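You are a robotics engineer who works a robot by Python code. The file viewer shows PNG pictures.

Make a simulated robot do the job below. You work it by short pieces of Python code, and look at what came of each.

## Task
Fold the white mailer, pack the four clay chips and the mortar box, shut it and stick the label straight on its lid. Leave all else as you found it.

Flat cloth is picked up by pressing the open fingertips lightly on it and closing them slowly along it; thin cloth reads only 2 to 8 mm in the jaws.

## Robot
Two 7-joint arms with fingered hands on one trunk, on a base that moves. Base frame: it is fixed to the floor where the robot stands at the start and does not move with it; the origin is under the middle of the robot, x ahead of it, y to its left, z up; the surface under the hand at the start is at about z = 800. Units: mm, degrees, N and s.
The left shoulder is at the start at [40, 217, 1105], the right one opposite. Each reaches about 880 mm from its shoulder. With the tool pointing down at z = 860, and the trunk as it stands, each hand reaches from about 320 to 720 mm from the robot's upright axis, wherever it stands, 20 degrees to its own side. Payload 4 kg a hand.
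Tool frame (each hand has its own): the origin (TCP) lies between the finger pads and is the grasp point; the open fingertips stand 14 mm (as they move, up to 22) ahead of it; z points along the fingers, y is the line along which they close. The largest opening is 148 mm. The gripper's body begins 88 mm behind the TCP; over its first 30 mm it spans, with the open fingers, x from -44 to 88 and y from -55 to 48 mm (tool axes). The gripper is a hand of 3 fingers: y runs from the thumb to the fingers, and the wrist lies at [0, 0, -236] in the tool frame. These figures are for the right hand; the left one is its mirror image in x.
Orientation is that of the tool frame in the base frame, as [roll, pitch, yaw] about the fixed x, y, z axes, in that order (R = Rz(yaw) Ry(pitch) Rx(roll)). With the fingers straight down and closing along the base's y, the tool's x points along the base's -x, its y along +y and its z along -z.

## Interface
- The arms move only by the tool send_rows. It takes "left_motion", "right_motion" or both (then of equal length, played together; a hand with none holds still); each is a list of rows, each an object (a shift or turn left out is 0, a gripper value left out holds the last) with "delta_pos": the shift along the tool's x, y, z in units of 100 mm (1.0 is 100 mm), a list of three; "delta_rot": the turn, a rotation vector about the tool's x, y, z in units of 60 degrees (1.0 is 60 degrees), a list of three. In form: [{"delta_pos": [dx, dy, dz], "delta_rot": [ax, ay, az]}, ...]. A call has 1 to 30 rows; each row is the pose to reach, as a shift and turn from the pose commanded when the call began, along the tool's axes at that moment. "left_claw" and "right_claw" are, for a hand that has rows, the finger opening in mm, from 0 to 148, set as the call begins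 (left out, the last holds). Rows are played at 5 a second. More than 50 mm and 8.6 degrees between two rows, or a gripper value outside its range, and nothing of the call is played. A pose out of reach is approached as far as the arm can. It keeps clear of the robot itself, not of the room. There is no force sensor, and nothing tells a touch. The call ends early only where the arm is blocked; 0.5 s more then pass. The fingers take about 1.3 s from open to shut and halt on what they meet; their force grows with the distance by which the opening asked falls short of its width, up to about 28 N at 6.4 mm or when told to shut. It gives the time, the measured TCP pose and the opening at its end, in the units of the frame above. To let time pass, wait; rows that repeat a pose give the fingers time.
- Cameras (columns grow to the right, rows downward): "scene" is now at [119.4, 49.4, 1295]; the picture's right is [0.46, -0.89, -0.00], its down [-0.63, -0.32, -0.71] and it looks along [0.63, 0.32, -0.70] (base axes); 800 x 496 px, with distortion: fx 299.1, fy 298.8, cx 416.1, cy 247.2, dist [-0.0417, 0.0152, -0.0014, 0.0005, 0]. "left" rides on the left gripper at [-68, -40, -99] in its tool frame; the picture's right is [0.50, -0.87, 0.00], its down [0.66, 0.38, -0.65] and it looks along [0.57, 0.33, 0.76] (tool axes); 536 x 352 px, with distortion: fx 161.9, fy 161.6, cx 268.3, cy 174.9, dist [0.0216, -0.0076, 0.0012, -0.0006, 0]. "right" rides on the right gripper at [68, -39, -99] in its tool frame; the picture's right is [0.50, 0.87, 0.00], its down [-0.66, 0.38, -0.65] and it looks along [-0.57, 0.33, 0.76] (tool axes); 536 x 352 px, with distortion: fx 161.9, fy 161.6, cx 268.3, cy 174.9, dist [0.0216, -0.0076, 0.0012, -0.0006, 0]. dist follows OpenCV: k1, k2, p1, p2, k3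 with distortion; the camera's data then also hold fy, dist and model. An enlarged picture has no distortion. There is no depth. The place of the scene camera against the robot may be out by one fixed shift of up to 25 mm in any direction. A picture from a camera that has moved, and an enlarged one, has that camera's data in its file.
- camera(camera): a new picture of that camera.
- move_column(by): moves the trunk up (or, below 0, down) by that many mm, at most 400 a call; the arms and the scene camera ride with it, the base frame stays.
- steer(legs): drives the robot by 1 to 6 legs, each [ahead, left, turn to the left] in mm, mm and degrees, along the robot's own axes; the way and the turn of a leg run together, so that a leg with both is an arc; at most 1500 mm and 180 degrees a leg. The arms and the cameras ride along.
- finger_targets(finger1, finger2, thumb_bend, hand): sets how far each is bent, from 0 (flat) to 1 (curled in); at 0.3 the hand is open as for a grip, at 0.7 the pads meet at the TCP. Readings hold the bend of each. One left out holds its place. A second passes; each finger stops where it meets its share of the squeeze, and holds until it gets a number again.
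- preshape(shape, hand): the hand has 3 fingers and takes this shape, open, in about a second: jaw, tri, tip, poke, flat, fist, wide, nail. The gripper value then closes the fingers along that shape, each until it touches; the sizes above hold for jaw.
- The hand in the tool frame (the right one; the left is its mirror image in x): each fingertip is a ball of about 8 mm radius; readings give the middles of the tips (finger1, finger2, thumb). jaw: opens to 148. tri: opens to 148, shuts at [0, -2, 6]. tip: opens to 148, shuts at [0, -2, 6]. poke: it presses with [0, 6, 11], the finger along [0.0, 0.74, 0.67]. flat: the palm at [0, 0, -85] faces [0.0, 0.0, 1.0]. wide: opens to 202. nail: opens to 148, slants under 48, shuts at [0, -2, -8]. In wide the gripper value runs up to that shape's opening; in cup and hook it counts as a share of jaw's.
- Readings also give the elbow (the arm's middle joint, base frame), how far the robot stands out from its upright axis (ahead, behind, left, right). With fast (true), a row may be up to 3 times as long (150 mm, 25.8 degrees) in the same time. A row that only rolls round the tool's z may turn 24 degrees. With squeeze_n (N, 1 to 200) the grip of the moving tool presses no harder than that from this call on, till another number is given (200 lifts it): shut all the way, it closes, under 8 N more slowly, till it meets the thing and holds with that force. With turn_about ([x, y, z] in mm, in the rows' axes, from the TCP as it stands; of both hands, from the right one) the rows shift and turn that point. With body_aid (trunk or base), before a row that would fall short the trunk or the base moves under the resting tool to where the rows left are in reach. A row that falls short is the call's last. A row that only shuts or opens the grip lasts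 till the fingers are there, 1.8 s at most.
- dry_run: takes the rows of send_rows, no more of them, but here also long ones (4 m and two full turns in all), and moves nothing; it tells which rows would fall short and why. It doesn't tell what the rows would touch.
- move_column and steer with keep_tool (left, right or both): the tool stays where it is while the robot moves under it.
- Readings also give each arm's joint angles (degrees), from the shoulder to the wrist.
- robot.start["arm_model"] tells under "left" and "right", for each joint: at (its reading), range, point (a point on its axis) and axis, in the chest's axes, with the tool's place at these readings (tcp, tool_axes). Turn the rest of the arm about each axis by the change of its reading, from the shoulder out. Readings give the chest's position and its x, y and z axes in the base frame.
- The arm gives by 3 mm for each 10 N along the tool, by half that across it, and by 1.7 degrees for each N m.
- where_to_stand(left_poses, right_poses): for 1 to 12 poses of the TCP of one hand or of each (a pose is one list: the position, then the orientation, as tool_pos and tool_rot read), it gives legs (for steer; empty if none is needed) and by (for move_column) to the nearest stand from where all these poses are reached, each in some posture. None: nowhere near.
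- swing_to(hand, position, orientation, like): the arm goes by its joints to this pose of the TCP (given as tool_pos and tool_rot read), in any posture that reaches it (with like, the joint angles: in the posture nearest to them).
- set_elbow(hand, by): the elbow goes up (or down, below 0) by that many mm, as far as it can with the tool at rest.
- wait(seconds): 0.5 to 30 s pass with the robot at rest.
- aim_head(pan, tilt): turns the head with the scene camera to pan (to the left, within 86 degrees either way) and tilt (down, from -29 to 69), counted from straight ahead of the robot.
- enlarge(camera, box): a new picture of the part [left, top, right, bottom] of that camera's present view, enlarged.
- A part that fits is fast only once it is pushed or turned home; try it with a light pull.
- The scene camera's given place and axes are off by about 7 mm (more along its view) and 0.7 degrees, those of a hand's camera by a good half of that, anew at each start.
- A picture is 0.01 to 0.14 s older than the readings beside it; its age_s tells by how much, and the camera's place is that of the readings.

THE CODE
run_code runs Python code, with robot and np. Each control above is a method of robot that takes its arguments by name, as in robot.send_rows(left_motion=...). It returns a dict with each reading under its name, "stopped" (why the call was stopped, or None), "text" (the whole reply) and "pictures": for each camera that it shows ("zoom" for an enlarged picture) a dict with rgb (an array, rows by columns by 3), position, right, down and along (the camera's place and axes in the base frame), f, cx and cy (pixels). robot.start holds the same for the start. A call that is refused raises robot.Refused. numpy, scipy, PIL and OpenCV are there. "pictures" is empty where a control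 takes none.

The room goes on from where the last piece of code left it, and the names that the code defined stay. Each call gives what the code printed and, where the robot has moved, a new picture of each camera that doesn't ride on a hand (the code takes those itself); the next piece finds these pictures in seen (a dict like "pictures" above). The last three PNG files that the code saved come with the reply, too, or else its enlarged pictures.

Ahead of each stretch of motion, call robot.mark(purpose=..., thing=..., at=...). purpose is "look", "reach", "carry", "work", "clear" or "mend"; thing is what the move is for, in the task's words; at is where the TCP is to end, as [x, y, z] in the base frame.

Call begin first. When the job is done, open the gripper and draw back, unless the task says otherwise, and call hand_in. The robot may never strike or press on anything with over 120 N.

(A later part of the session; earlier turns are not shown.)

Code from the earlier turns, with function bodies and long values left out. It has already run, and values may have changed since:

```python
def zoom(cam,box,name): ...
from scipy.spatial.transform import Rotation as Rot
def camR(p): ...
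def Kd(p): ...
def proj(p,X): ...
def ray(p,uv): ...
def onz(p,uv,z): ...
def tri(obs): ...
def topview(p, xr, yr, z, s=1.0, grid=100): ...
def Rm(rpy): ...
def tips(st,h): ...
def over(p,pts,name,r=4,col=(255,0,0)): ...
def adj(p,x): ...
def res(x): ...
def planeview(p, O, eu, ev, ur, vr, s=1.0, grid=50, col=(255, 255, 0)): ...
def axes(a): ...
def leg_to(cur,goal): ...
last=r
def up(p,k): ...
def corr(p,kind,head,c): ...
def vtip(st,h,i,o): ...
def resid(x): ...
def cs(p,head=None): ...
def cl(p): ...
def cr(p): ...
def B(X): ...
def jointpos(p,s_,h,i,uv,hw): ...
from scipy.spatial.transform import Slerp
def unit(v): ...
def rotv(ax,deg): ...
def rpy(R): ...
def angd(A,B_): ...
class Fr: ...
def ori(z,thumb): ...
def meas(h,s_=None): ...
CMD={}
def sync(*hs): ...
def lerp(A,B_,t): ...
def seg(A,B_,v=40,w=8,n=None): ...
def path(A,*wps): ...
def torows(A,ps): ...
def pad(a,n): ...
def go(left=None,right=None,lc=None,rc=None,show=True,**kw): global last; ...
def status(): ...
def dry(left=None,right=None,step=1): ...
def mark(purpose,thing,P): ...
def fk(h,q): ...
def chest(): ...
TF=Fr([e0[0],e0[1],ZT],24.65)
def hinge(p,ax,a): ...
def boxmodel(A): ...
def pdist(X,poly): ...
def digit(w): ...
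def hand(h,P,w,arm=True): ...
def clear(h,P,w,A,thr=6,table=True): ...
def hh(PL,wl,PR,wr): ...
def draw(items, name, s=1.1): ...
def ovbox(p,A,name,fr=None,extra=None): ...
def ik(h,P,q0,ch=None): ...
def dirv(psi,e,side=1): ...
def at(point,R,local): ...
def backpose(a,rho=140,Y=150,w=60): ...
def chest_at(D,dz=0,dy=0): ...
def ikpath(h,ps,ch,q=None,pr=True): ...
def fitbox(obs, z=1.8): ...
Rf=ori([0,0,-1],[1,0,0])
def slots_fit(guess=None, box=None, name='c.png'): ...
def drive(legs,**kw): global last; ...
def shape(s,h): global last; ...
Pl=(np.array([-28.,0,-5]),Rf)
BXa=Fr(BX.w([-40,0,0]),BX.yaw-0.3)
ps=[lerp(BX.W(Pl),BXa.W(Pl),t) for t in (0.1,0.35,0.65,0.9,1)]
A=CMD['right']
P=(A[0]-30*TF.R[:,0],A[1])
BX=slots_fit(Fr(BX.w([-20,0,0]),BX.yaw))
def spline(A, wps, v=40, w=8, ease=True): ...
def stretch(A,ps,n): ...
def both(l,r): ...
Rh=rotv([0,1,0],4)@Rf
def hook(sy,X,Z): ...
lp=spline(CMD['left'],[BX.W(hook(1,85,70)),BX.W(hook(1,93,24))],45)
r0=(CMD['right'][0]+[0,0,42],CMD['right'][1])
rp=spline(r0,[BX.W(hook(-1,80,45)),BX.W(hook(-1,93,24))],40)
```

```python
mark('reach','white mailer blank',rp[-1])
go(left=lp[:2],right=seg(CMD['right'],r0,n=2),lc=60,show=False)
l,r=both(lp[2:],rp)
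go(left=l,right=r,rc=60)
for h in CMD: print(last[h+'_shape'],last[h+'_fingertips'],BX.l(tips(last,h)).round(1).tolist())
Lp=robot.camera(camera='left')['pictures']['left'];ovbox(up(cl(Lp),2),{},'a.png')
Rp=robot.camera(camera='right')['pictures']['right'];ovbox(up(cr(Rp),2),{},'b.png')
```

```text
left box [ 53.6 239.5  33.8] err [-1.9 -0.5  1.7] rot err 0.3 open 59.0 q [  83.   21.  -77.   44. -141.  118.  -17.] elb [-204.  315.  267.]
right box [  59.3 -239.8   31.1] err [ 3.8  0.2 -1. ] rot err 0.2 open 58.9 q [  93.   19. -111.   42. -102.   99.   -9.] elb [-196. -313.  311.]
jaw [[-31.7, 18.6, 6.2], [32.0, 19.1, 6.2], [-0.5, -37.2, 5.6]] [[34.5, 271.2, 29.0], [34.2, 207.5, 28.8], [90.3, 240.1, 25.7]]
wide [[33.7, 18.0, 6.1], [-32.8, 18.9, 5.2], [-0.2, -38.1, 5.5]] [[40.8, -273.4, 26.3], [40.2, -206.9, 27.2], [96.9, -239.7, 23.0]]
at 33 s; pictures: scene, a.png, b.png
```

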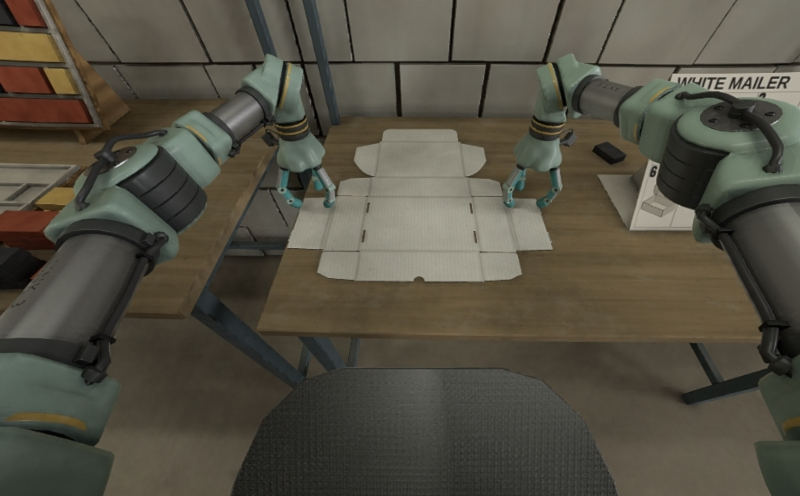

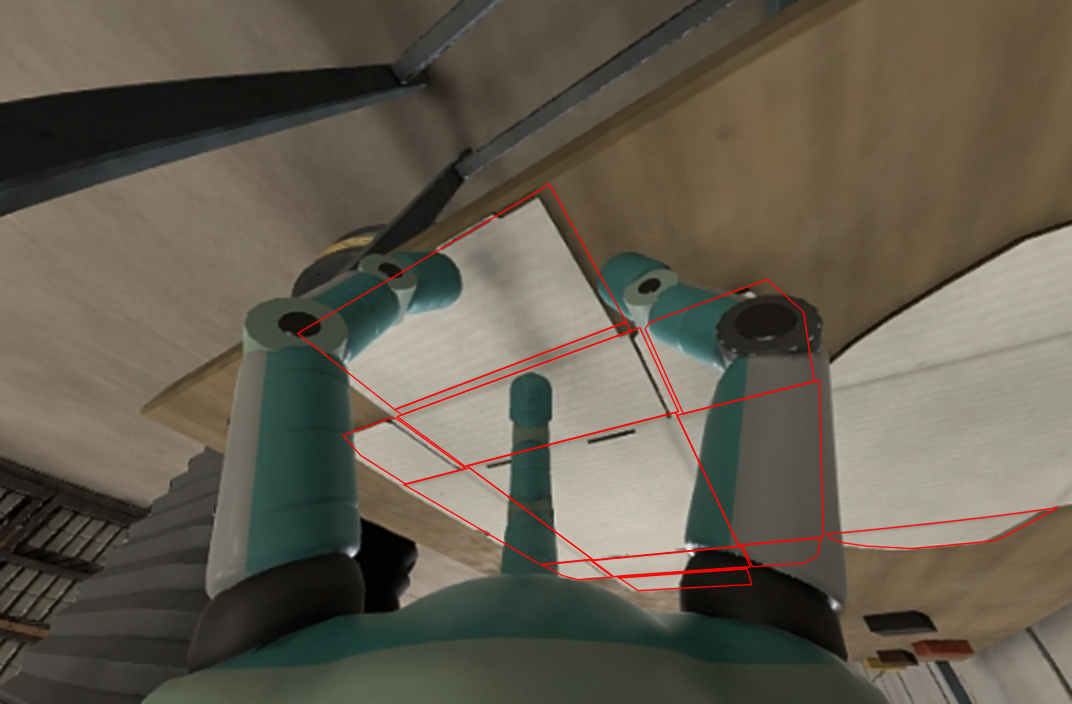

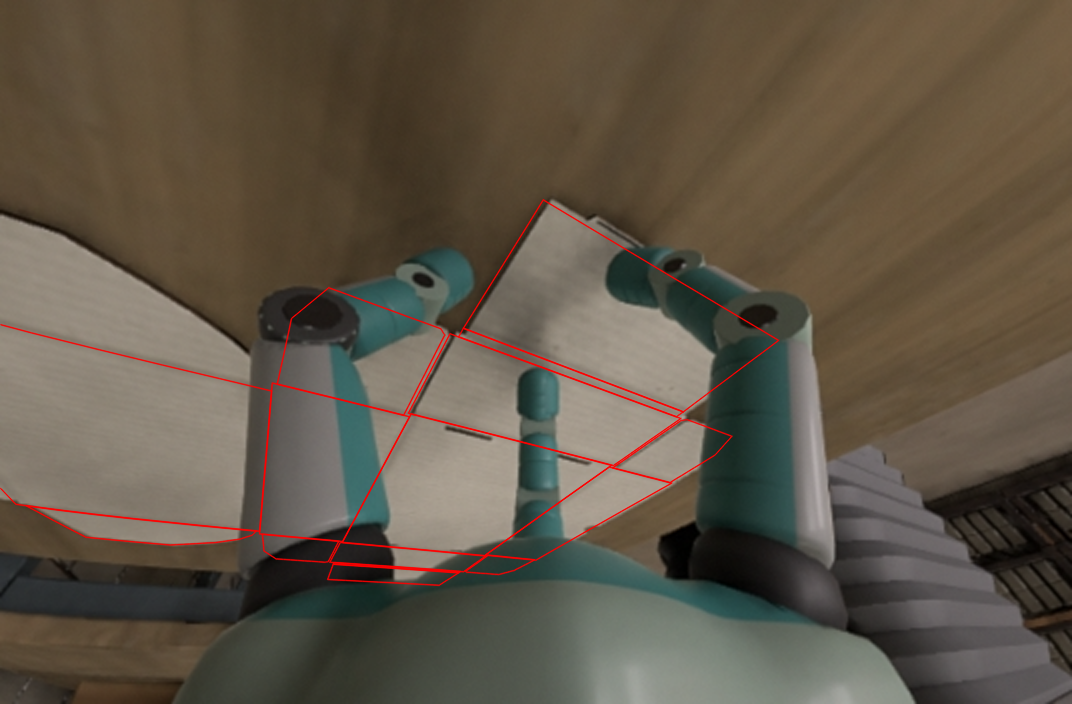

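```python
sync()
def tipnow(h,i): return BX.l(tips(last,h))[i]
def shift(h,d,A=None):
    A=A or CMD[h];return (A[0]+BX.R@np.array(d,float),A[1])
P={h:shift(h,[91-tipnow(h,2)[0],0,11-tipnow(h,2)[2]]) for h in CMD}
mark('carry','white mailer blank',shift('right',[-55,0,0],P['right']))
go(left=seg(CMD['left'],P['left'],n=3),right=seg(CMD['right'],P['right'],n=3))
for h in CMD: print(BX.l(tips(last,h)).round(1).tolist())
go(**{h:[shift(h,[-x,0,0]) for x in (4,9,16,26,38,48,55)] for h in CMD})
BX=slots_fit(Fr(BX.w([-35,0,0]),BX.yaw))
for h in CMD: print(BX.l(tips(last,h)).round(1).tolist())
Lp=robot.camera(camera='left')['pictures']['left'];ovbox(up(cl(Lp),2),{},'a.png')
Rp=robot.camera(camera='right')['pictures']['right'];ovbox(up(cr(Rp),2),{},'b.png')
```

```text
left box [ 55.7 238.1  18.7] err [ 1.4 -1.4 -0.4] rot err 0.1 open 59.0 q [  82.   20.  -77.   42. -140.  116.  -17.] elb [-204.  312.  262.]
right box [  50.7 -239.1   19.1] err [-2.7  0.6 -0. ] rot err 0.1 open 58.9 q [  92.   21. -110.   46. -103.   97.   -6.] elb [-200. -322.  308.]
[[35.9, 271.1, 13.9], [36.3, 206.0, 13.7], [92.4, 238.7, 10.6]]
[[32.3, -272.8, 14.2], [31.5, -206.3, 15.2], [88.4, -239.0, 11.0]]
left box [ -1.6 237.5  20.2] err [-0.8 -2.   1.1] rot err 0.1 open 58.1 q [  78.   31.  -76.   69. -141.  119.   -4.] elb [-231.  378.  248.]
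right box [  -3.7 -238.7   18.3] err [-2.1  1.1 -0.8] rot err 0.2 open 58.8 q [  95.   31. -109.   71. -106.   94.   10.] elb [-226. -386.  322.]
slots [[34.8, 119.2], [33.5, -119.5], [-51.9, 119.9], [-53.1, -118.8]]
fit res [0.3 0.1 0.2 0.3]
in table frame [217.4  11.6   0. ] 0.4
[[22.1, 269.9, 16.9], [23.5, 204.6, 15.1], [78.5, 236.9, 10.8]]
[[23.5, -272.4, 13.3], [22.5, -205.9, 14.4], [79.4, -238.3, 10.3]]
at 37 s; pictures: scene, c.png, a.png, b.png
```

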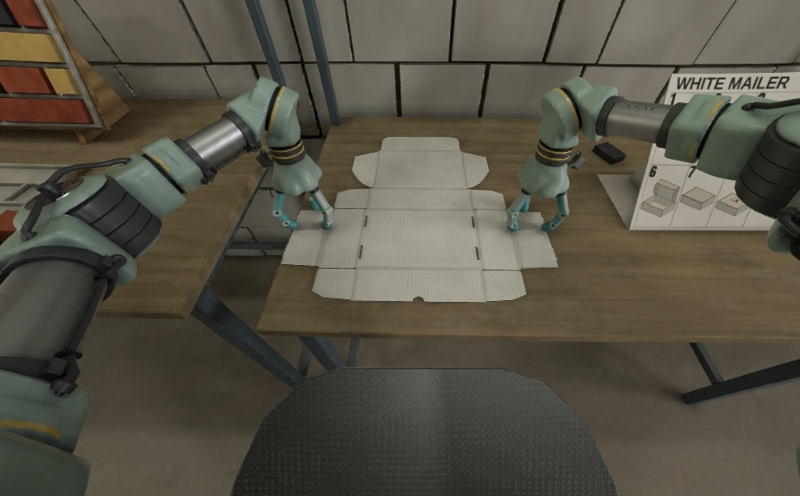

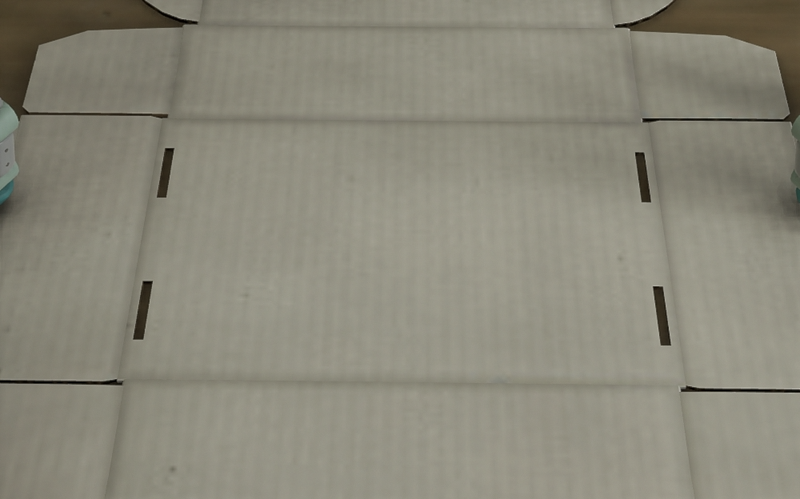

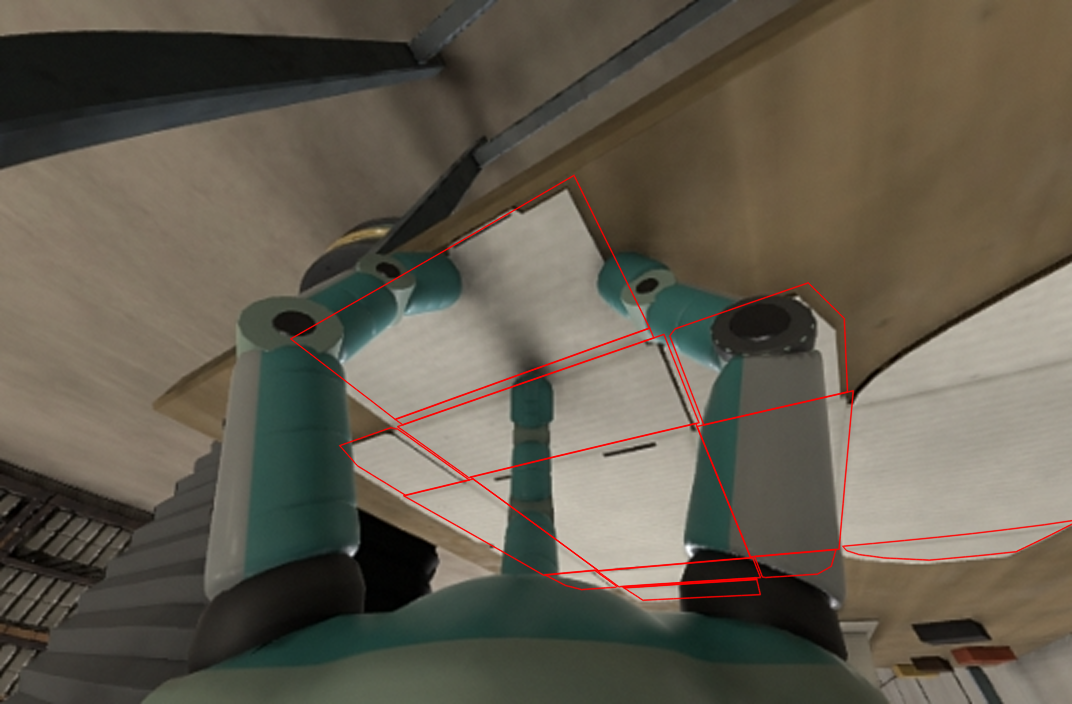

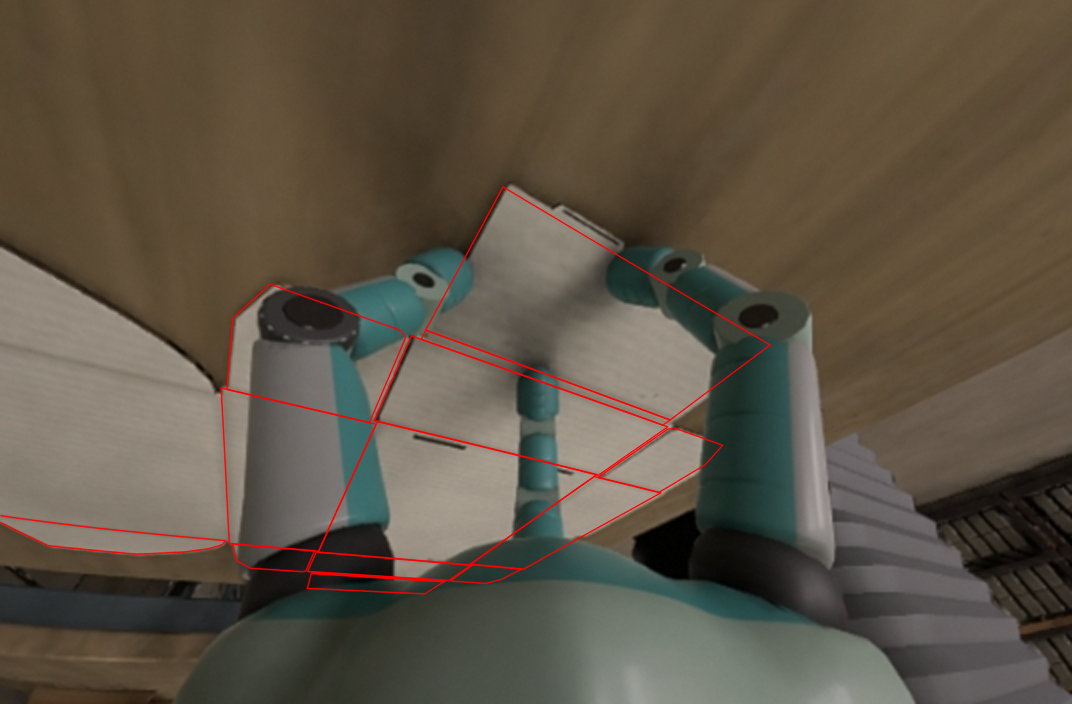

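```python
mark('carry','white mailer blank',shift('right',[-178,0,0]))
go(**{h:[shift(h,[-x,0,-1]) for x in (3,10,20,30,36)] for h in CMD})
drive([[-140,0,0]])
BX=slots_fit(Fr(TF.w([42,9,0]),BX.yaw))
status()
for h in CMD: print(BX.l(tips(last,h)).round(1).tolist())
Lp=robot.camera(camera='left')['pictures']['left'];ovbox(up(cl(Lp),2),{},'a.png')
Rp=robot.camera(camera='right')['pictures']['right'];ovbox(up(cr(Rp),2),{},'b.png')
```

```text
left box [  7.4 239.4  19. ] err [ 1.3 -0.1  0.9] rot err 0.5 open 59.7 q [  77.   36.  -75.   81. -141.  120.    2.] elb [-208.  403.  238.]
right box [   3.9 -240.4   19.9] err [-4.  -0.7  1.8] rot err 0.2 open 60.3 q [  96.   36. -109.   83. -108.   92.   18.] elb [-197. -411.  325.]
t 40.6 robot [-474.5   -3.7    0. ] 1.25
slots [[44.0, -119.5], [41.9, 119.3], [-42.6, -120.0], [-44.5, 118.5]]
fit res [0.2 0.3 0.4 0.3]
in table frame [41.7  8.6  0. ] 0.88
left box [ 44.1 239.3  19. ] err [5.6 0.3 0.9] rot err 0.3 open 59.7 q [  76.   36.  -75.   81. -141.  121.    2.] elb [-171.  406.  239.]
right box [  37.6 -239.6   20.1] err [0.5 0.8 2. ] rot err 0.4 open 60.0 q [  96.   36. -109.   83. -108.   92.   18.] elb [-159. -408.  328.]
[[25.3, 271.8, 15.6], [26.0, 206.4, 14.0], [81.2, 239.3, 11.0]]
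[[19.1, -273.1, 15.1], [18.6, -206.6, 16.2], [74.5, -240.0, 11.6]]
at 41 s; pictures: scene, c.png, a.png, b.png
```

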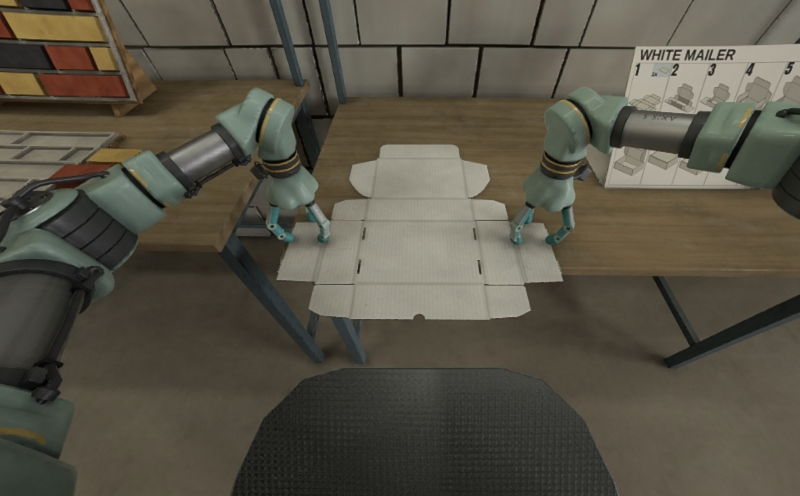

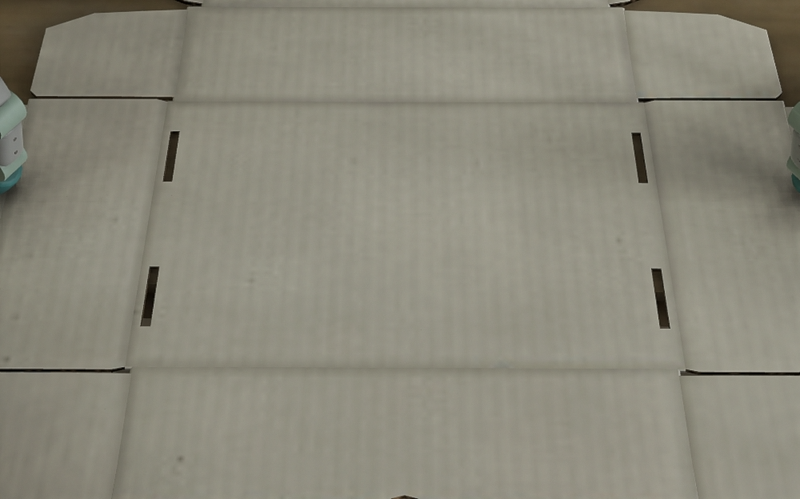

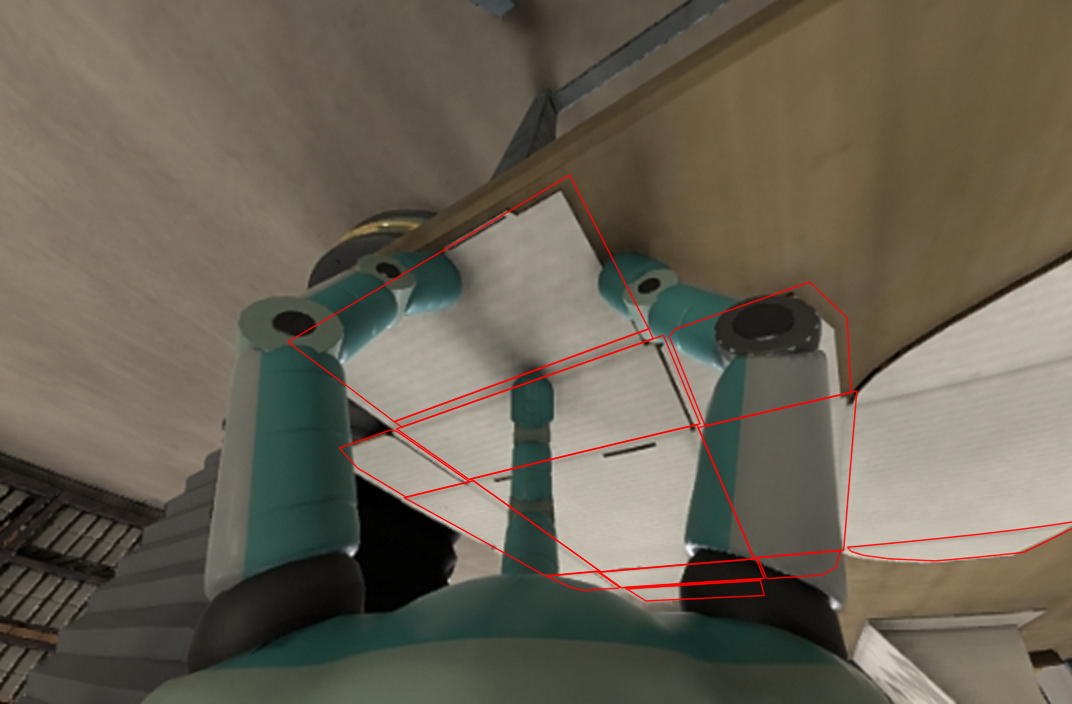

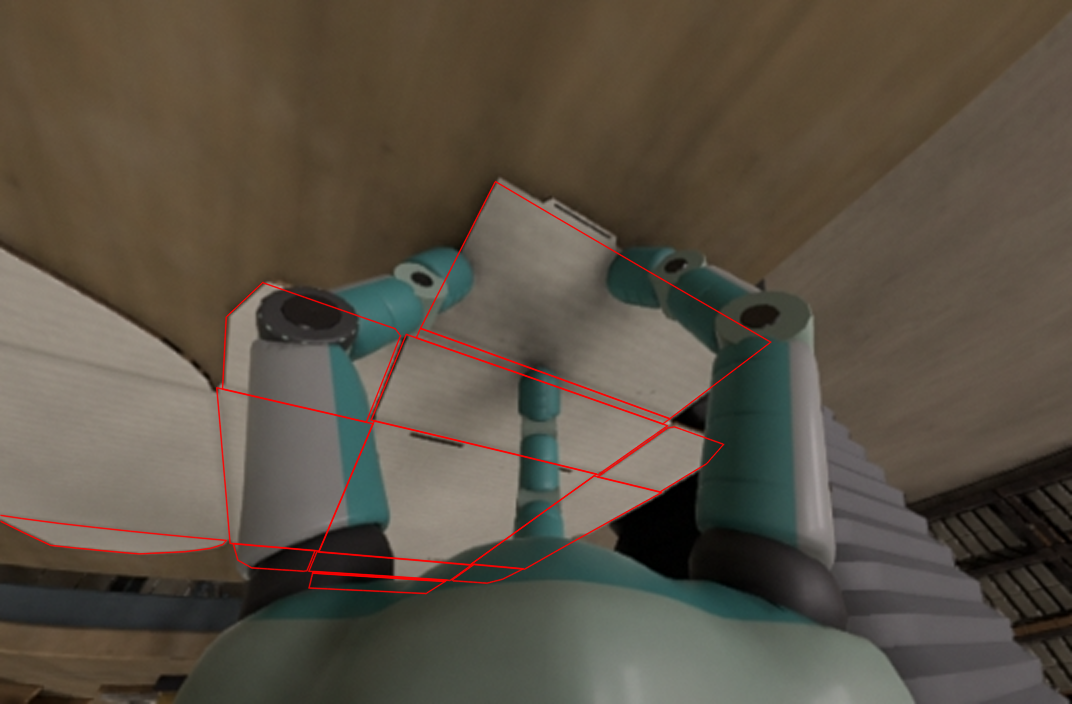

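```python
sync()
mark('clear','white mailer blank',shift('right',[0,0,10]))
go(**{h:[shift(h,[0,0,z]) for z in (3,7,11)] for h in CMD})
Lp=robot.camera(camera='left')['pictures']['left'];ovbox(up(cl(Lp),2),{},'a.png')
Rp=robot.camera(camera='right')['pictures']['right'];ovbox(up(cr(Rp),2),{},'b.png')
p=zoom('scene',[255,130,585,335],'c.png');ovbox(cs(p),{},'c.png')
```

```text
left box [ 43.9 238.3  29.9] err [-0.3 -1.  -0.1] rot err 0.2 open 60.1 q [  78.   36.  -76.   81. -140.  122.    1.] elb [-165.  407.  248.]
right box [  39.7 -240.1   30.3] err [ 2.1 -0.5 -0.8] rot err 0.3 open 60.0 q [  97.   36. -109.   83. -108.   94.   17.] elb [-162. -411.  335.]
at 43 s; pictures: scene, a.png, b.png, c.png
```

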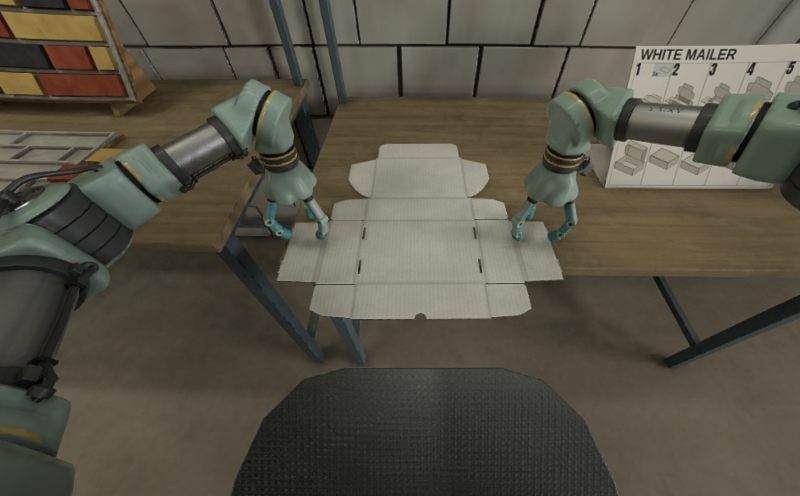

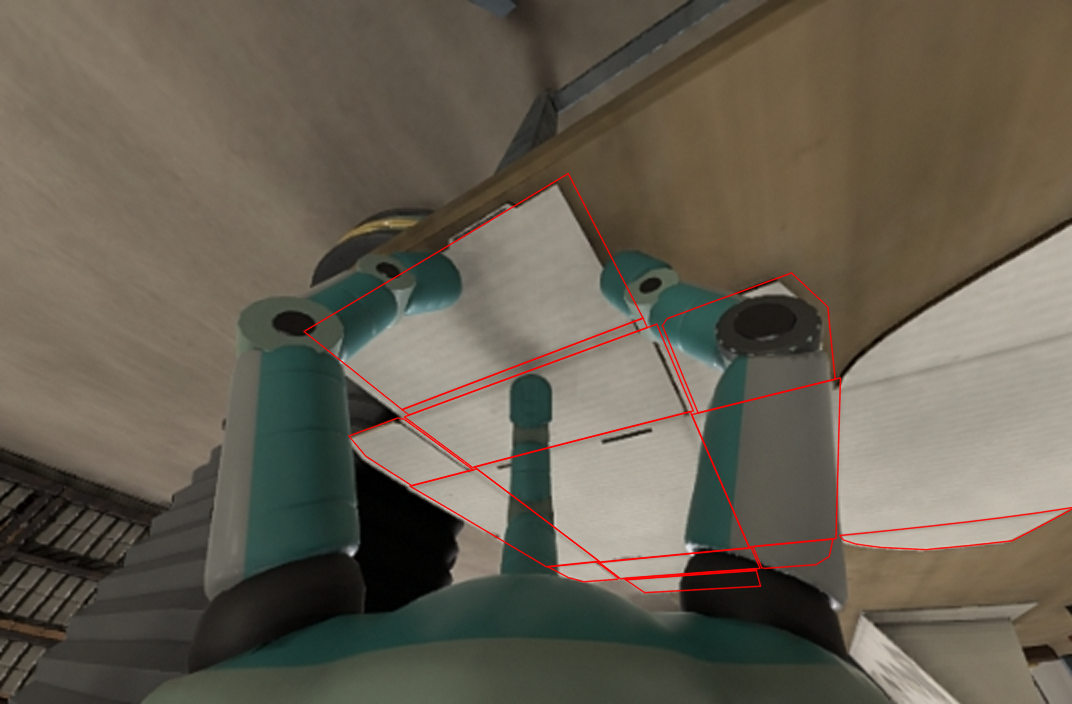

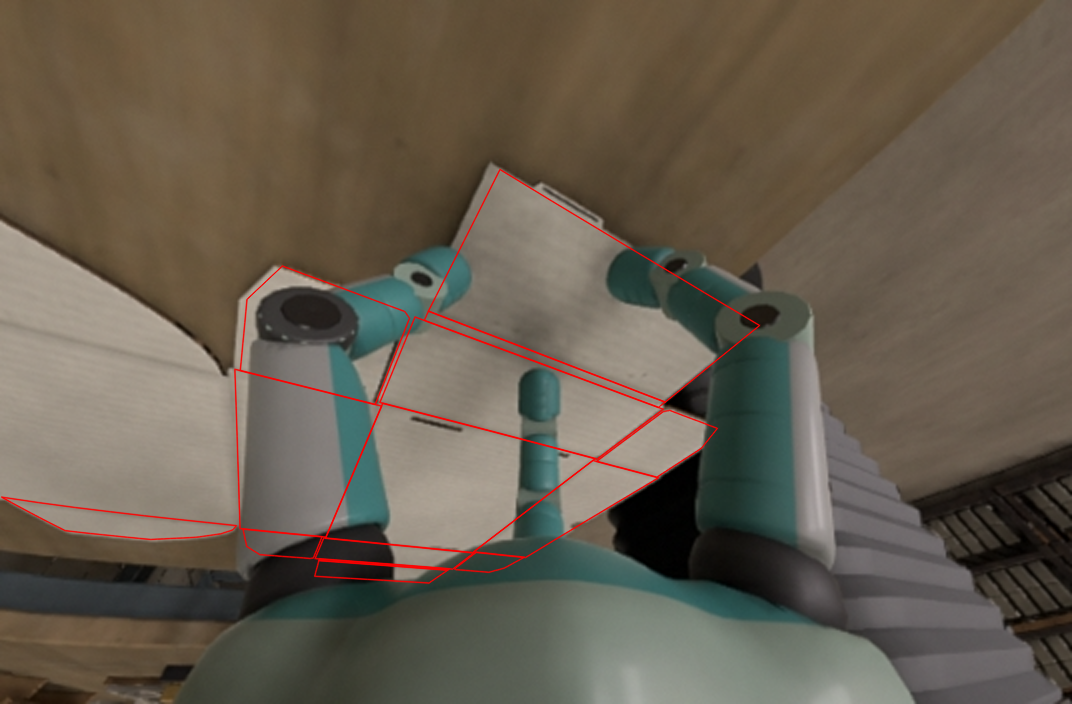

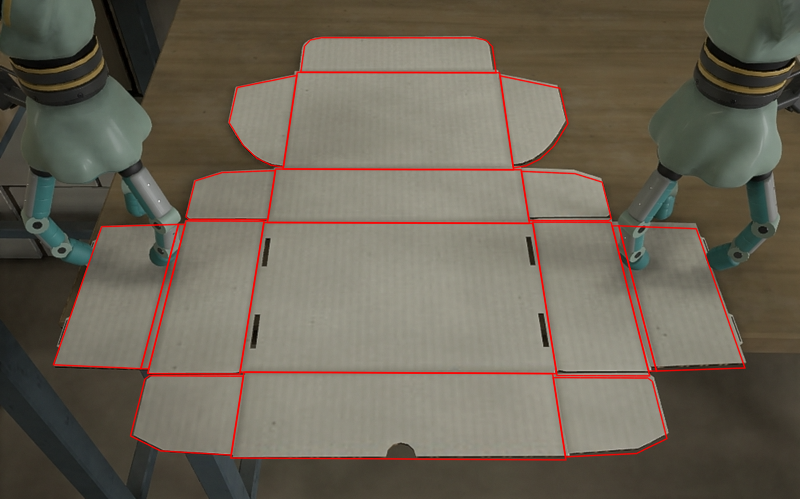

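```python
BX=slots_fit()
def orid(h,z,dig,d):
    # orientation with tool z along z and digit dig ('th','f1','f2') toward d
    R=ori(z,d);sx=1 if h=='right' else -1
    a={'th':0,'f1':-120*sx,'f2':120*sx}[dig]
    return R@rotv([0,0,1],a)
def tipl(h,dig,w):
    sx=1 if h=='right' else -1;d={'f1':(sx*.866,.5),'f2':(-sx*.866,.5),'th':(0,-1)}[dig];r=8+w/2
    return np.array([d[0]*r,d[1]*r,6])
for h in ('left','right'):
    for dg in ('f1','f2'): print(h,dg,orid(h,[0,0,-1],dg,[1,0,0])@tipl(h,dg,100))
def seesaw(b): return hinge([-43,0,0],[0,-1,0],b)
def backpose(a,dig,w=70,rho=150,Y=150,b=0):
    t=min(1,a/80.); Ra=rotv([0,-1,0],a)
    R=orid('left',dirv(55+15*t,20),dig,Ra@[0,0,-1])
    pt=np.array([81.3,Y,0.9])+Ra@[rho,0,-9]
    return at(pt,R,tipl('left',dig,w))
for dig in ('th','f1'):
    print(dig)
    q=ikpath('left',seg(CMD['left'],BX.W(backpose(18,dig)),60,15),chest(),pr=False)
    ikpath('left',[BX.W(backpose(a,dig)) for a in range(18,130,10)],chest(),q)
    print('seesaw',clear('left',backpose(18,dig),70,{'T':seesaw(15)},12))
    for a in (18,30,60,90,120): print(a,clear('left',backpose(a,dig),70,{'B':a},12),TF.l(BX.w(hand('left',backpose(a,dig),70)[0][-5,:3])).round())
Rhold=ori([0.62,0.3,-0.72],[1,0,0])
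def holdpose(X,Y,Z,R=None): return at([X,Y,Z],Rhold if R is None else R,[0,4,6])
q=ikpath('right',seg(CMD['right'],BX.W(holdpose(-70,0,12)),60,15),chest())
for a in (100,110,120,130): print(a,clear('right',holdpose(10,30,11),0,{'B':a},15),hh(backpose(a,'f1'),70,holdpose(10,30,11),0))
```

```text
slots [[46.8, -119.6], [43.8, 119.0], [-40.3, -120.5], [-42.9, 118.1]]
fit res [0.4 0.3 0.4 0.3]
in table frame [43.5  7.9  0. ] 1.55
left f1 [58.  0. -6.]
left f2 [58. -0. -6.]
right f1 [58. -0. -6.]
right f2 [58.  0. -6.]
th
    0 [  53.   17.  -14.   53. -119.   78.   77.] 0.0 elbow [-172.  317.  121.]
    3 [  50.   25.  -18.   73. -116.   83.   54.] 0.0 elbow [-196.  361.  113.]
    6 [  44.   34.  -19.   91. -109.   84.   27.] 0.0 elbow [-236.  409.  101.]
    9 [  31.   40.  -14.  108. -106.   79.    5.] 0.0 elbow [-300.  447.   78.]
    11 [  21.   43.  -11.  114. -104.   74.  -13.] 0.0 elbow [-348.  463.   64.]
seesaw {'BL': ('cam', -2.2)}
18 {'dL': ('thm', -3.8)} [134. 343. 163.]
30 {'dL': ('thm', -5.4)} [122. 344. 189.]
60 {'dL': ('thm', -4.5)} [ 70. 353. 228.]
90 {'dL': ('thT', 0.1)} [  3. 366. 232.]
120 {'dL': ('thT', 0.1)} [-69. 373. 198.]
f1
    0 [  55.   22.  -27.   53. -105.   70.  -40.] 0.0 elbow [-174.  339.  133.]
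    3 [  53.   30.  -29.   73. -104.   73.  -63.] 0.0 elbow [-199.  387.  131.]
    6 [ 47.  39. -28.  91. -99.  74. -90.] 0.0 elbow [-240.  435.  125.]
    9 [  34.   47.  -23.  108.  -97.   68. -113.] 0.0 elbow [-303.  474.  107.]
    11 [  23.   50.  -20.  114.  -95.   63. -132.] 0.0 elbow [-348.  490.   95.]
seesaw {}
18 {'dL': ('f1m', -3.8)} [134. 343. 163.]
30 {'dL': ('f1m', -5.4)} [122. 344. 189.]
60 {'dL': ('f1m', -4.5)} [ 70. 353. 228.]
90 {'dL': ('f1T', 0.1)} [  3. 366. 232.]
120 {'dL': ('f1T', 0.1)} [-69. 373. 198.]
    0 [  94.   39. -104.   98. -115.   85.   36.] 0.0 elbow [-177. -425.  319.]
    1 [  90.   40. -100.  111. -127.   81.   55.] 0.0 elbow [-179. -428.  301.]
    2 [  86.   37.  -99.  122. -144.   82.   72.] 0.0 elbow [-172. -417.  278.]
    3 [  82.   32. -100.  129. -164.   88.   86.] 0.0 elbow [-157. -388.  254.]
    4 [ 107.   10. -130.  130. -164.   72.  130.] 26.2 elbow [-124. -261.  393.]
100 {'base': ('f1m', -3.7), 'table': ('f1m', -1.9)} ('f2T', 'f2p', 91.1)
110 {'base': ('f1m', -3.7), 'lid': ('thp', 14.7), 'table': ('f1m', -1.9)} ('f2T', 'f2p', 84.6)
120 {'base': ('f1m', -3.7), 'B': ('thm', 9.0), 'lid': ('thp', -1.7), 'table': ('f1m', -1.9)} ('thT', 'f2p', 80.6)
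130 {'base': ('f1m', -3.7), 'B': ('thm', -1.1), 'lid': ('thp', -11.2), 'tuck': ('wrist', -5.6), 'table': ('f1m', -1.9)} ('thT', 'f2p', 75.4)
at 43 s; pictures: c.png
```

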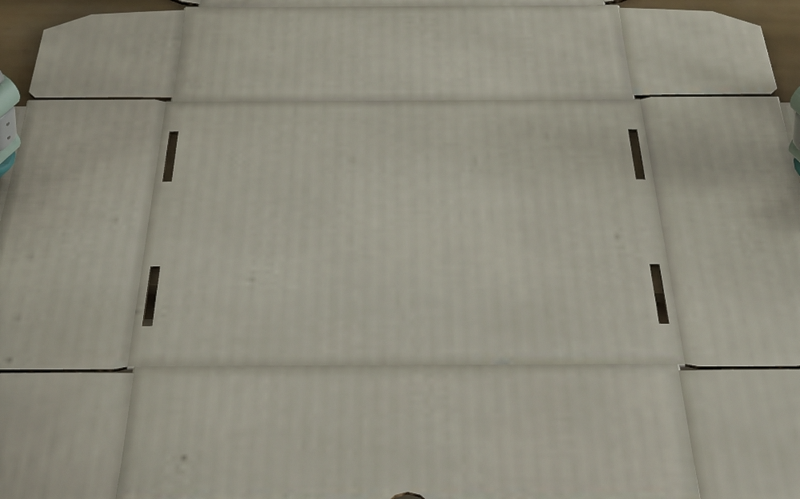

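```python
sync()
dH=unit([0.56,0.42,-0.71]);Rhold=ori(dH,[0,0,1])
def back(P,d): return (P[0]-P[1][:,2]*d,P[1])
PL1=backpose(14,'f1');PL1=(PL1[0]+[-12,58,0],PL1[1])
def chk(h,ps,w,A,thr=8,w0=None):
    best={}
    for i,P in enumerate(ps):
        wi=w if w0 is None else (w0+np.clip(w-w0,-23*(i+1),23*(i+1)))
        for k,v in clear(h,BX.L(P),wi,A(i) if callable(A) else A,thr).items():
            if k not in best or v[1]<best[k][1]: best[k]=(*v,i)
        S,N=hand(h,P,wi);Q=TF.l(S[:,:3]);d=np.linalg.norm(np.c_[np.maximum(0,10-Q[:,0]),np.maximum(0,402-Q[:,1]),np.maximum(0,Q[:,2]-62)],axis=1)-S[:,3]
        if d.min()<25 and ('ltable' not in best or d.min()<best['ltable'][1]): best['ltable']=(str(N[d.argmin()]),round(float(d.min()),1),i)
    print(h,len(ps),'rows',best)
A=BX.L(CMD['left']);m=lerp(A,PL1,0.45);m=(m[0]+[0,5,22],m[1])
lp=spline(CMD['left'],[BX.W(m),BX.W(PL1)])
PR1=holdpose(-68,0,24)
A=BX.L(CMD['right']);m=lerp(A,PR1,0.55);m=(m[0]+[0,0,28],m[1])
rp=spline(CMD['right'],[BX.W(m),BX.W(PR1)])
l,r=both(lp,rp)
chk('left',l,70,{});chk('right',r,0,{},w0=60);print(clear('left',PL1,70,{'T':seesaw(8)},25),clear('left',PL1,70,{'T':seesaw(16)},25))
dry(l,r)
```

```text
left 10 rows {}
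right 10 rows {}
{'dL': ('f1T', 21.9), 'table': ('f1p', 16.5)} {'dL': ('f2T', 4.1), 'table': ('f1p', 16.5)}
right hand would fall short: row 9, 10 (row 9: joint 5 at its end (1 is at the shoulder); short by 5.0 mm and 1.0 degrees; another posture of the arm reaches the last pose; with body_aid the robot looks for a place from which the rows are in reach)
left fingertips at the last pose, as now bent (base frame): [[235.0, 799.0, 832.0], [227.0, 752.0, 877.0], [265.0, 804.0, 891.0]]
right fingertips at the last pose, as now bent (base frame): [[94.0, 463.0, 812.0], [35.0, 493.0, 812.0], [83.0, 515.0, 853.0]]
at 43 s; pictures: scene
```

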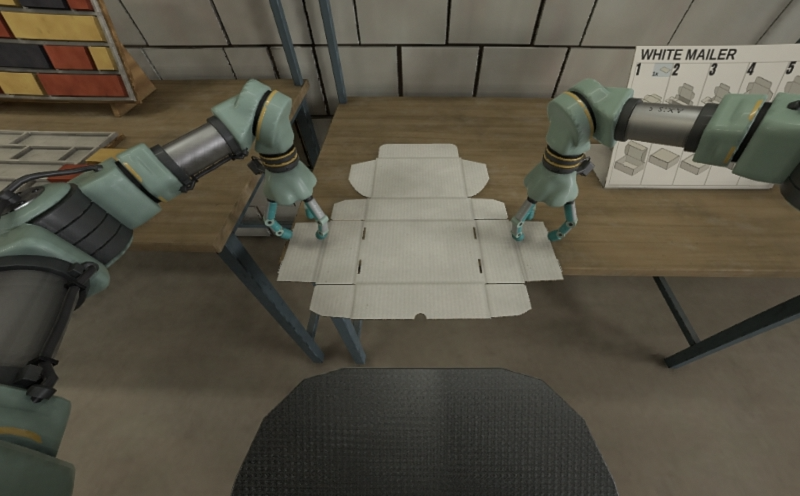

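```python
Rss=ori([0.40,0.45,-0.80],[0,0,1])
PR1=holdpose(-68,0,24,Rss)
A=BX.L(CMD['right']);m=lerp(A,PR1,0.55);m=(m[0]+[0,0,28],m[1])
rp=spline(CMD['right'],[BX.W(m),BX.W(PR1)])
PL1=backpose(14,'f1');PL1=(PL1[0]+[-14,68,0],PL1[1])
A=BX.L(CMD['left']);m=lerp(A,PL1,0.45);m=(m[0]+[0,5,22],m[1])
lp=spline(CMD['left'],[BX.W(m),BX.W(PL1)])
l,r=both(lp,rp)
chk('left',l,70,{});chk('right',r,0,{},w0=60)
dry(right=r+[BX.W(holdpose(-68,0,5,Rss))]+seg(BX.W(holdpose(-68,0,30,Rss)),BX.W(holdpose(5,25,12))))
q=ikpath('right',r+seg(BX.W(holdpose(-68,0,30,Rss)),BX.W(holdpose(5,25,12))),chest())
print(clear('right',holdpose(-68,0,12,Rss),0,{},20))
```

```text
left 10 rows {}
right 10 rows {}
right hand would fall short: row 13 (row 13: joint 5 at its end (1 is at the shoulder); short by 16.0 mm and 3.0 degrees; another posture of the arm reaches the last pose; with body_aid the robot looks for a place from which the rows are in reach)
right fingertips at the last pose, as now bent (base frame): [[149.0, 518.0, 801.0], [90.0, 548.0, 801.0], [138.0, 570.0, 841.0]]
    0 [  97.   37. -107.   90. -110.   90.   20.] 0.0 elbow [-170. -414.  335.]
    3 [  97.   38. -103.  108. -118.   81.   30.] 0.0 elbow [-175. -421.  334.]
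    6 [  93.   36. -102.  121. -133.   74.   38.] 0.0 elbow [-166. -409.  316.]
    9 [  85.   31. -103.  128. -154.   70.   43.] 0.0 elbow [-151. -381.  272.]
    11 [  88.   24. -110.  116. -164.   64.   61.] 4.3 elbow [-133. -340.  280.]
{'base': ('f1T', 2.2), 'F': ('f2d', 3.7), 'table': ('f1T', 14.6)}
at 43 s; pictures: scene
```

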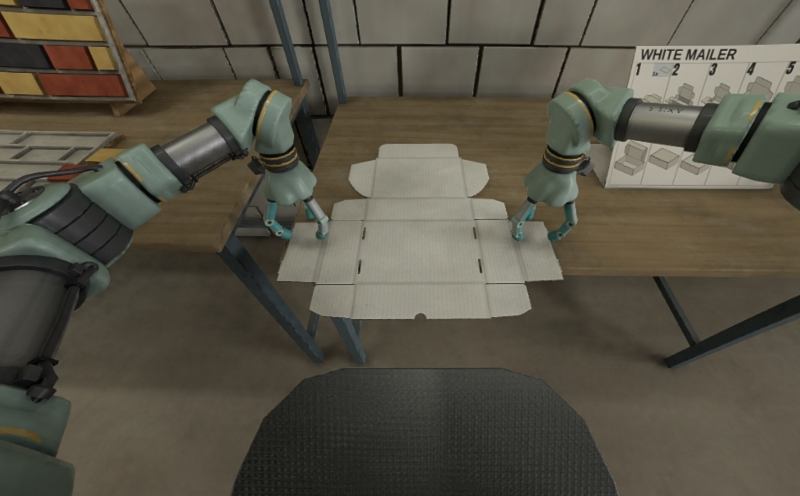

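```python
q0=ikpath('right',r,chest(),pr=False)
for d in ([0.5,0.5,-0.7],[0.5,0.6,-0.62],[0.45,0.55,-0.7],[0.55,0.6,-0.58]):
    for Y in (25,-10):
        R=ori(d,[0,0,1]);P=holdpose(5,Y,12,R)
        q=ikpath('right',seg(BX.W(holdpose(-68,0,30,Rss)),BX.W(P)),chest(),q0,pr=False)
        print(d,Y,q.round(),clear('right',P,0,{'B':120},15))
```

```text
[0.5, 0.5, -0.7] 25 [  79.   28. -100.  116. -160.   60.   44.] {'base': ('f1T', 2.2), 'lid': ('cam', -8.7), 'table': ('f1T', 4.0)}
[0.5, 0.5, -0.7] -10 [  79.   34. -100.  118. -158.   57.   42.] {'base': ('f1T', 2.2), 'lid': ('cam', -8.7), 'dR': ('cam', -2.8), 'table': ('f1T', 4.0)}
[0.5, 0.6, -0.62] 25 [  75.   32.  -98.  116. -163.   50.   43.] {'base': ('f1T', 2.2), 'lid': ('cam', -11.7), 'table': ('f1T', 4.0)}
[0.5, 0.6, -0.62] -10 [  76.   38.  -99.  117. -160.   46.   41.] {'base': ('f1T', 2.2), 'lid': ('cam', -11.7), 'dR': ('cam', -9.9), 'table': ('f1T', 4.0)}
[0.45, 0.55, -0.7] 25 [  80.   30. -100.  114. -153.   53.   38.] {'base': ('f1T', 2.2), 'lid': ('cam', -11.1), 'tuck': ('wrist', 14.7), 'table': ('f1T', 4.0)}
[0.45, 0.55, -0.7] -10 [  81.   35. -101.  116. -151.   50.   36.] {'base': ('f1T', 2.2), 'lid': ('cam', -11.1), 'dR': ('cam', 1.9), 'table': ('f1T', 4.0)}
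[0.55, 0.6, -0.58] 25 [  52.   31.  -70.  116. -164.   64.   17.] {'base': ('f1m', 2.0), 'F': ('f2p', 15.0), 'lid': ('cam', -20.3), 'table': ('f1m', 3.8)}
[0.55, 0.6, -0.58] -10 [  60.   38.  -81.  119. -164.   55.   29.] {'base': ('f1m', 2.0), 'F': ('f2p', 15.0), 'lid': ('cam', -20.3), 'dR': ('cam', -14.2), 'table': ('f1m', 3.8)}
at 43 s; pictures: none, as the robot has not moved
```

```python
def oric(h,z,cam):
    return orid(h,z,'f2',-np.array(cam,float))
def camdir(d,a):
    d=unit(d);u=unit(np.array([0,0,1])-d*d[2]);s=np.cross(d,u);return u*np.cos(np.radians(a))+s*np.sin(np.radians(a))
dH=unit([0.5,0.5,-0.7]);dS=unit([0.40,0.45,-0.80])
Rhold=oric('right',dH,camdir(dH,160));Rss=oric('right',dS,camdir(dS,160))
def holdpose(X,Y,Z,R=None): return at([X,Y,Z],Rhold if R is None else R,[0,0,6])
PR1=holdpose(-66,0,28,Rss)
A=BX.L(CMD['right']);m=lerp(A,PR1,0.5);m=(m[0]+[0,0,28],m[1])
rp=spline(CMD['right'],[BX.W(m),BX.W(PR1)])
l,r=both(lp,rp)
chk('left',l,70,{});chk('right',r,0,{},w0=60)
for a in (110,120,125): print(a,clear('right',holdpose(5,20,15),0,{'B':a},12))
d=dry(right=r+[BX.W(holdpose(-66,0,8,Rss))]+seg(BX.W(holdpose(-66,0,30,Rss)),BX.W(holdpose(5,20,15))))
q=ikpath('right',r+seg(BX.W(holdpose(-68,0,30,Rss)),BX.W(holdpose(5,20,15))),chest())
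if 'every row' in d['text']:
    mark('reach','white mailer blank',r[-1])
    go(l,r,lc=70,rc=0)
    print(last['right_fingertips'],BX.l(tips(last,'right')))
    Lp=robot.camera(camera='left')['pictures']['left'];ovbox(up(cl(Lp),2),{},'a.png')
    Rp=robot.camera(camera='right')['pictures']['right'];ovbox(up(cr(Rp),2),{},'b.png')
```

```text
left 10 rows {}
right 10 rows {}
110 {'base': ('f1m', -0.1), 'table': ('f1m', 1.7)}
120 {'base': ('f1m', -0.1), 'table': ('f1m', 1.7)}
125 {'base': ('f1m', -0.1), 'lid': ('palm', 8.5), 'tuck': ('wrist', 3.6), 'table': ('f1m', 1.7)}
every row is in reach
right fingertips at the last pose, as now bent (base frame): [[96.0, 526.0, 793.0], [122.0, 566.0, 840.0], [161.0, 521.0, 809.0]]
    0 [  96.   37. -106.   87. -107.   92.   26.] 0.0 elbow [-170. -415.  330.]
    3 [  92.   40.  -97.  103. -111.   83.   58.] 0.0 elbow [-181. -432.  312.]
    6 [  84.   39.  -90.  118. -126.   76.   94.] 0.0 elbow [-179. -427.  274.]
    9 [  73.   32.  -87.  129. -157.   82.  127.] 0.0 elbow [-168. -388.  210.]
    11 [  67.   30.  -84.  116. -161.   70.  128.] 0.0 elbow [-172. -375.  179.]
left box [213.8 206.4  71. ] err [2.5 1.  1.2] rot err 0.3 open 68.3 q [ 55.  29. -27.  50. -99.  73. -43.] elb [-188.  377.  135.]
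right box [-69.7  -1.3  33.3] err [-1.3  1.4  0.5] rot err 0.3 open 0.0 q [  75.   32.  -90.  130. -157.   81.  130.] elb [-165. -388.  222.]
[[5.8, 3.8, 6.0], [-4.3, 3.6, 6.8], [-0.1, -5.6, 5.6]] [[-73.53   1.48  25.45]
 [-66.53   6.48  30.8 ]
 [-63.79  -3.01  28.33]]
at 45 s; pictures: scene, a.png, b.png
```

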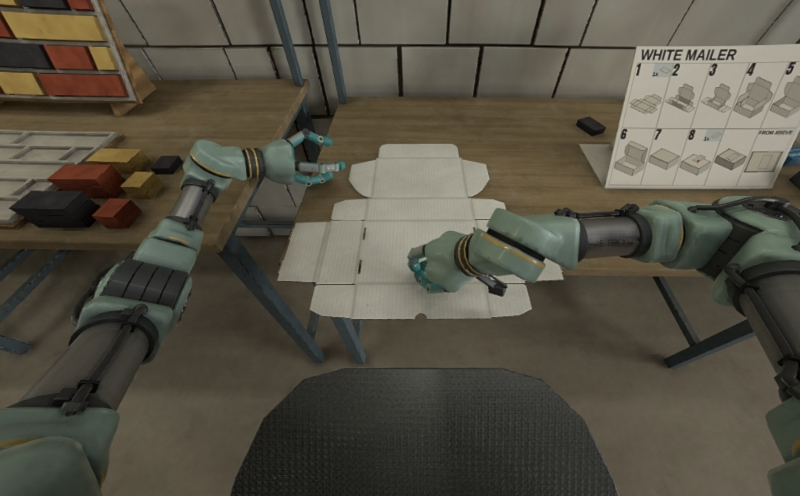

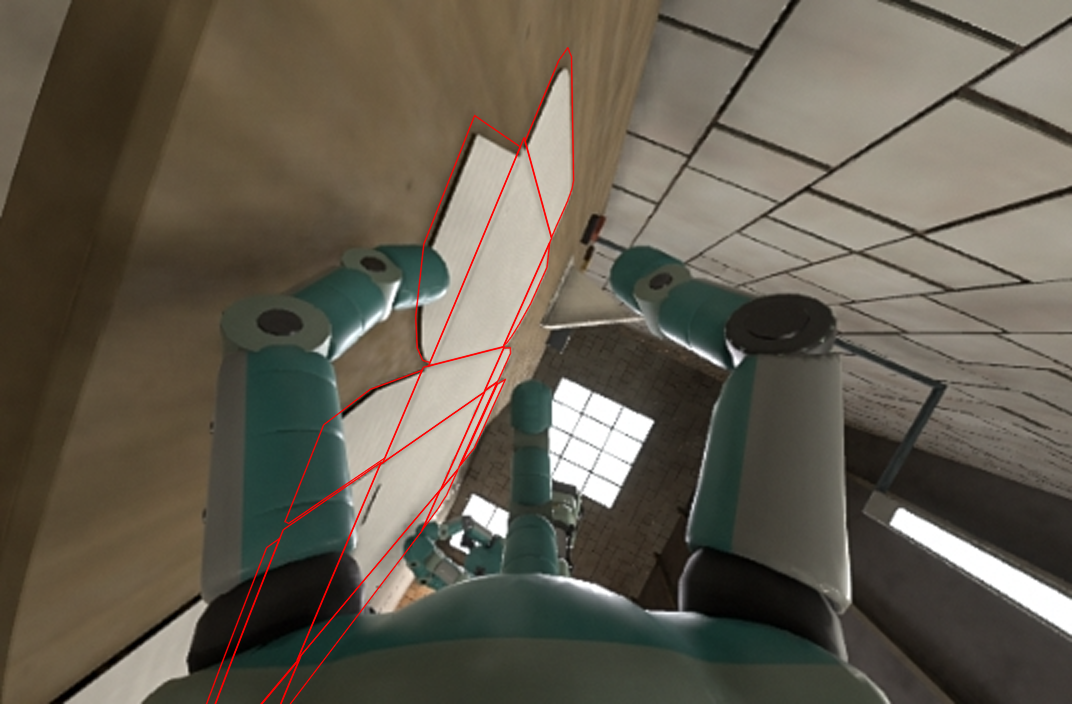

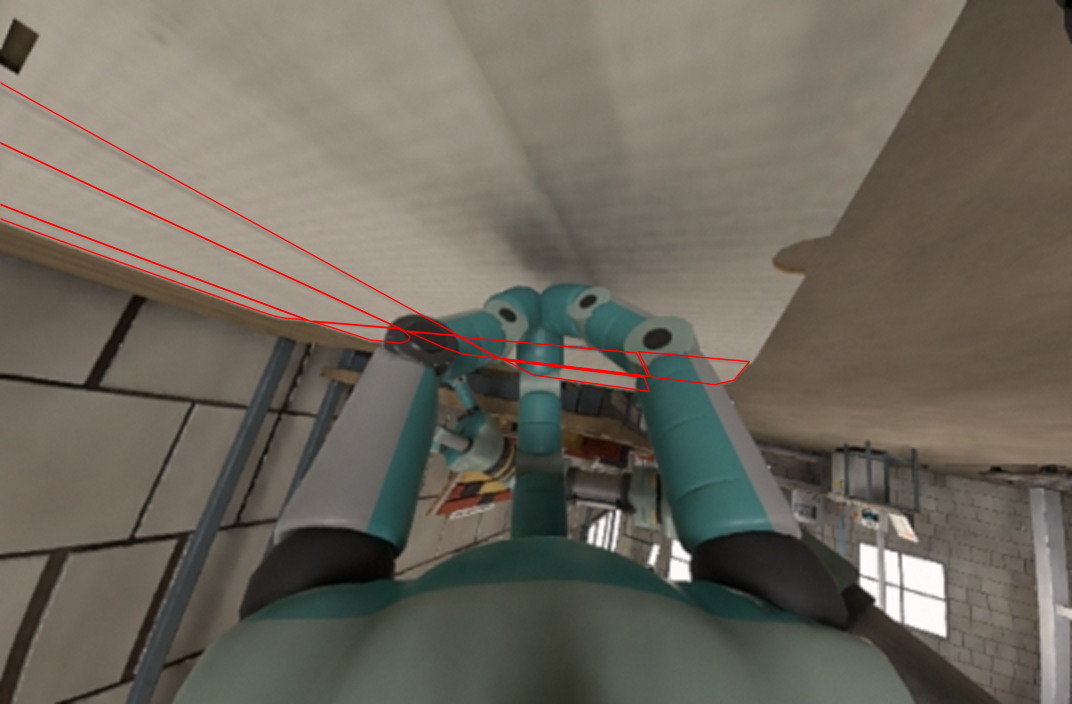

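```python
q=cr(up(robot.camera(camera='right')['pictures']['right'],2))
for i,uv,hw in [(0,(661,339),10),(0,(588,301),9),(2,(421,338),10),(2,(507,316),9)]:
    print(i,uv,jointpos(q,last,'right',i,uv,hw))
zS=zoom('scene',[700,55,800,190],'a.png')
sync()
P=shift('right',[1,0,-20])
mark('work','white mailer blank',P)
go(right=[shift('right',[1*t,0,-20*t]) for t in (0.35,0.6,0.75,0.88,1)])
print(BX.l(tips(last,'right')))
Lp=robot.camera(camera='left')['pictures']['left'];ovbox(up(cl(Lp),2),{'T':seesaw(12)},'b.png')
p=zoom('scene',[255,110,585,335],'c.png');ovbox(cs(p),{'T':seesaw(12)},'c.png')
```

```text
0 (661, 339) [ 38.2 -36.7]
0 (588, 301) [22.1 -6.1]
2 (421, 338) [ 39.8 -39.3]
2 (507, 316) [ 18.2 -13.5]
left box [212.6 205.8  70.3] err [-1.2 -0.6 -0.7] rot err 0.2 open 68.3 q [ 55.  29. -27.  50. -99.  73. -43.] elb [-189.  378.  141.]
right box [-68.6  -2.   14.9] err [ 0.1 -0.7  1.6] rot err 0.1 open 0.0 q [  73.   32.  -90.  129. -159.   79.  130.] elb [-169. -386.  210.]
[[-72.05   0.97   7.2 ]
 [-65.42   5.82  12.4 ]
 [-63.36  -2.34   9.45]]
at 47 s; pictures: scene, a.png, b.png, c.png
```

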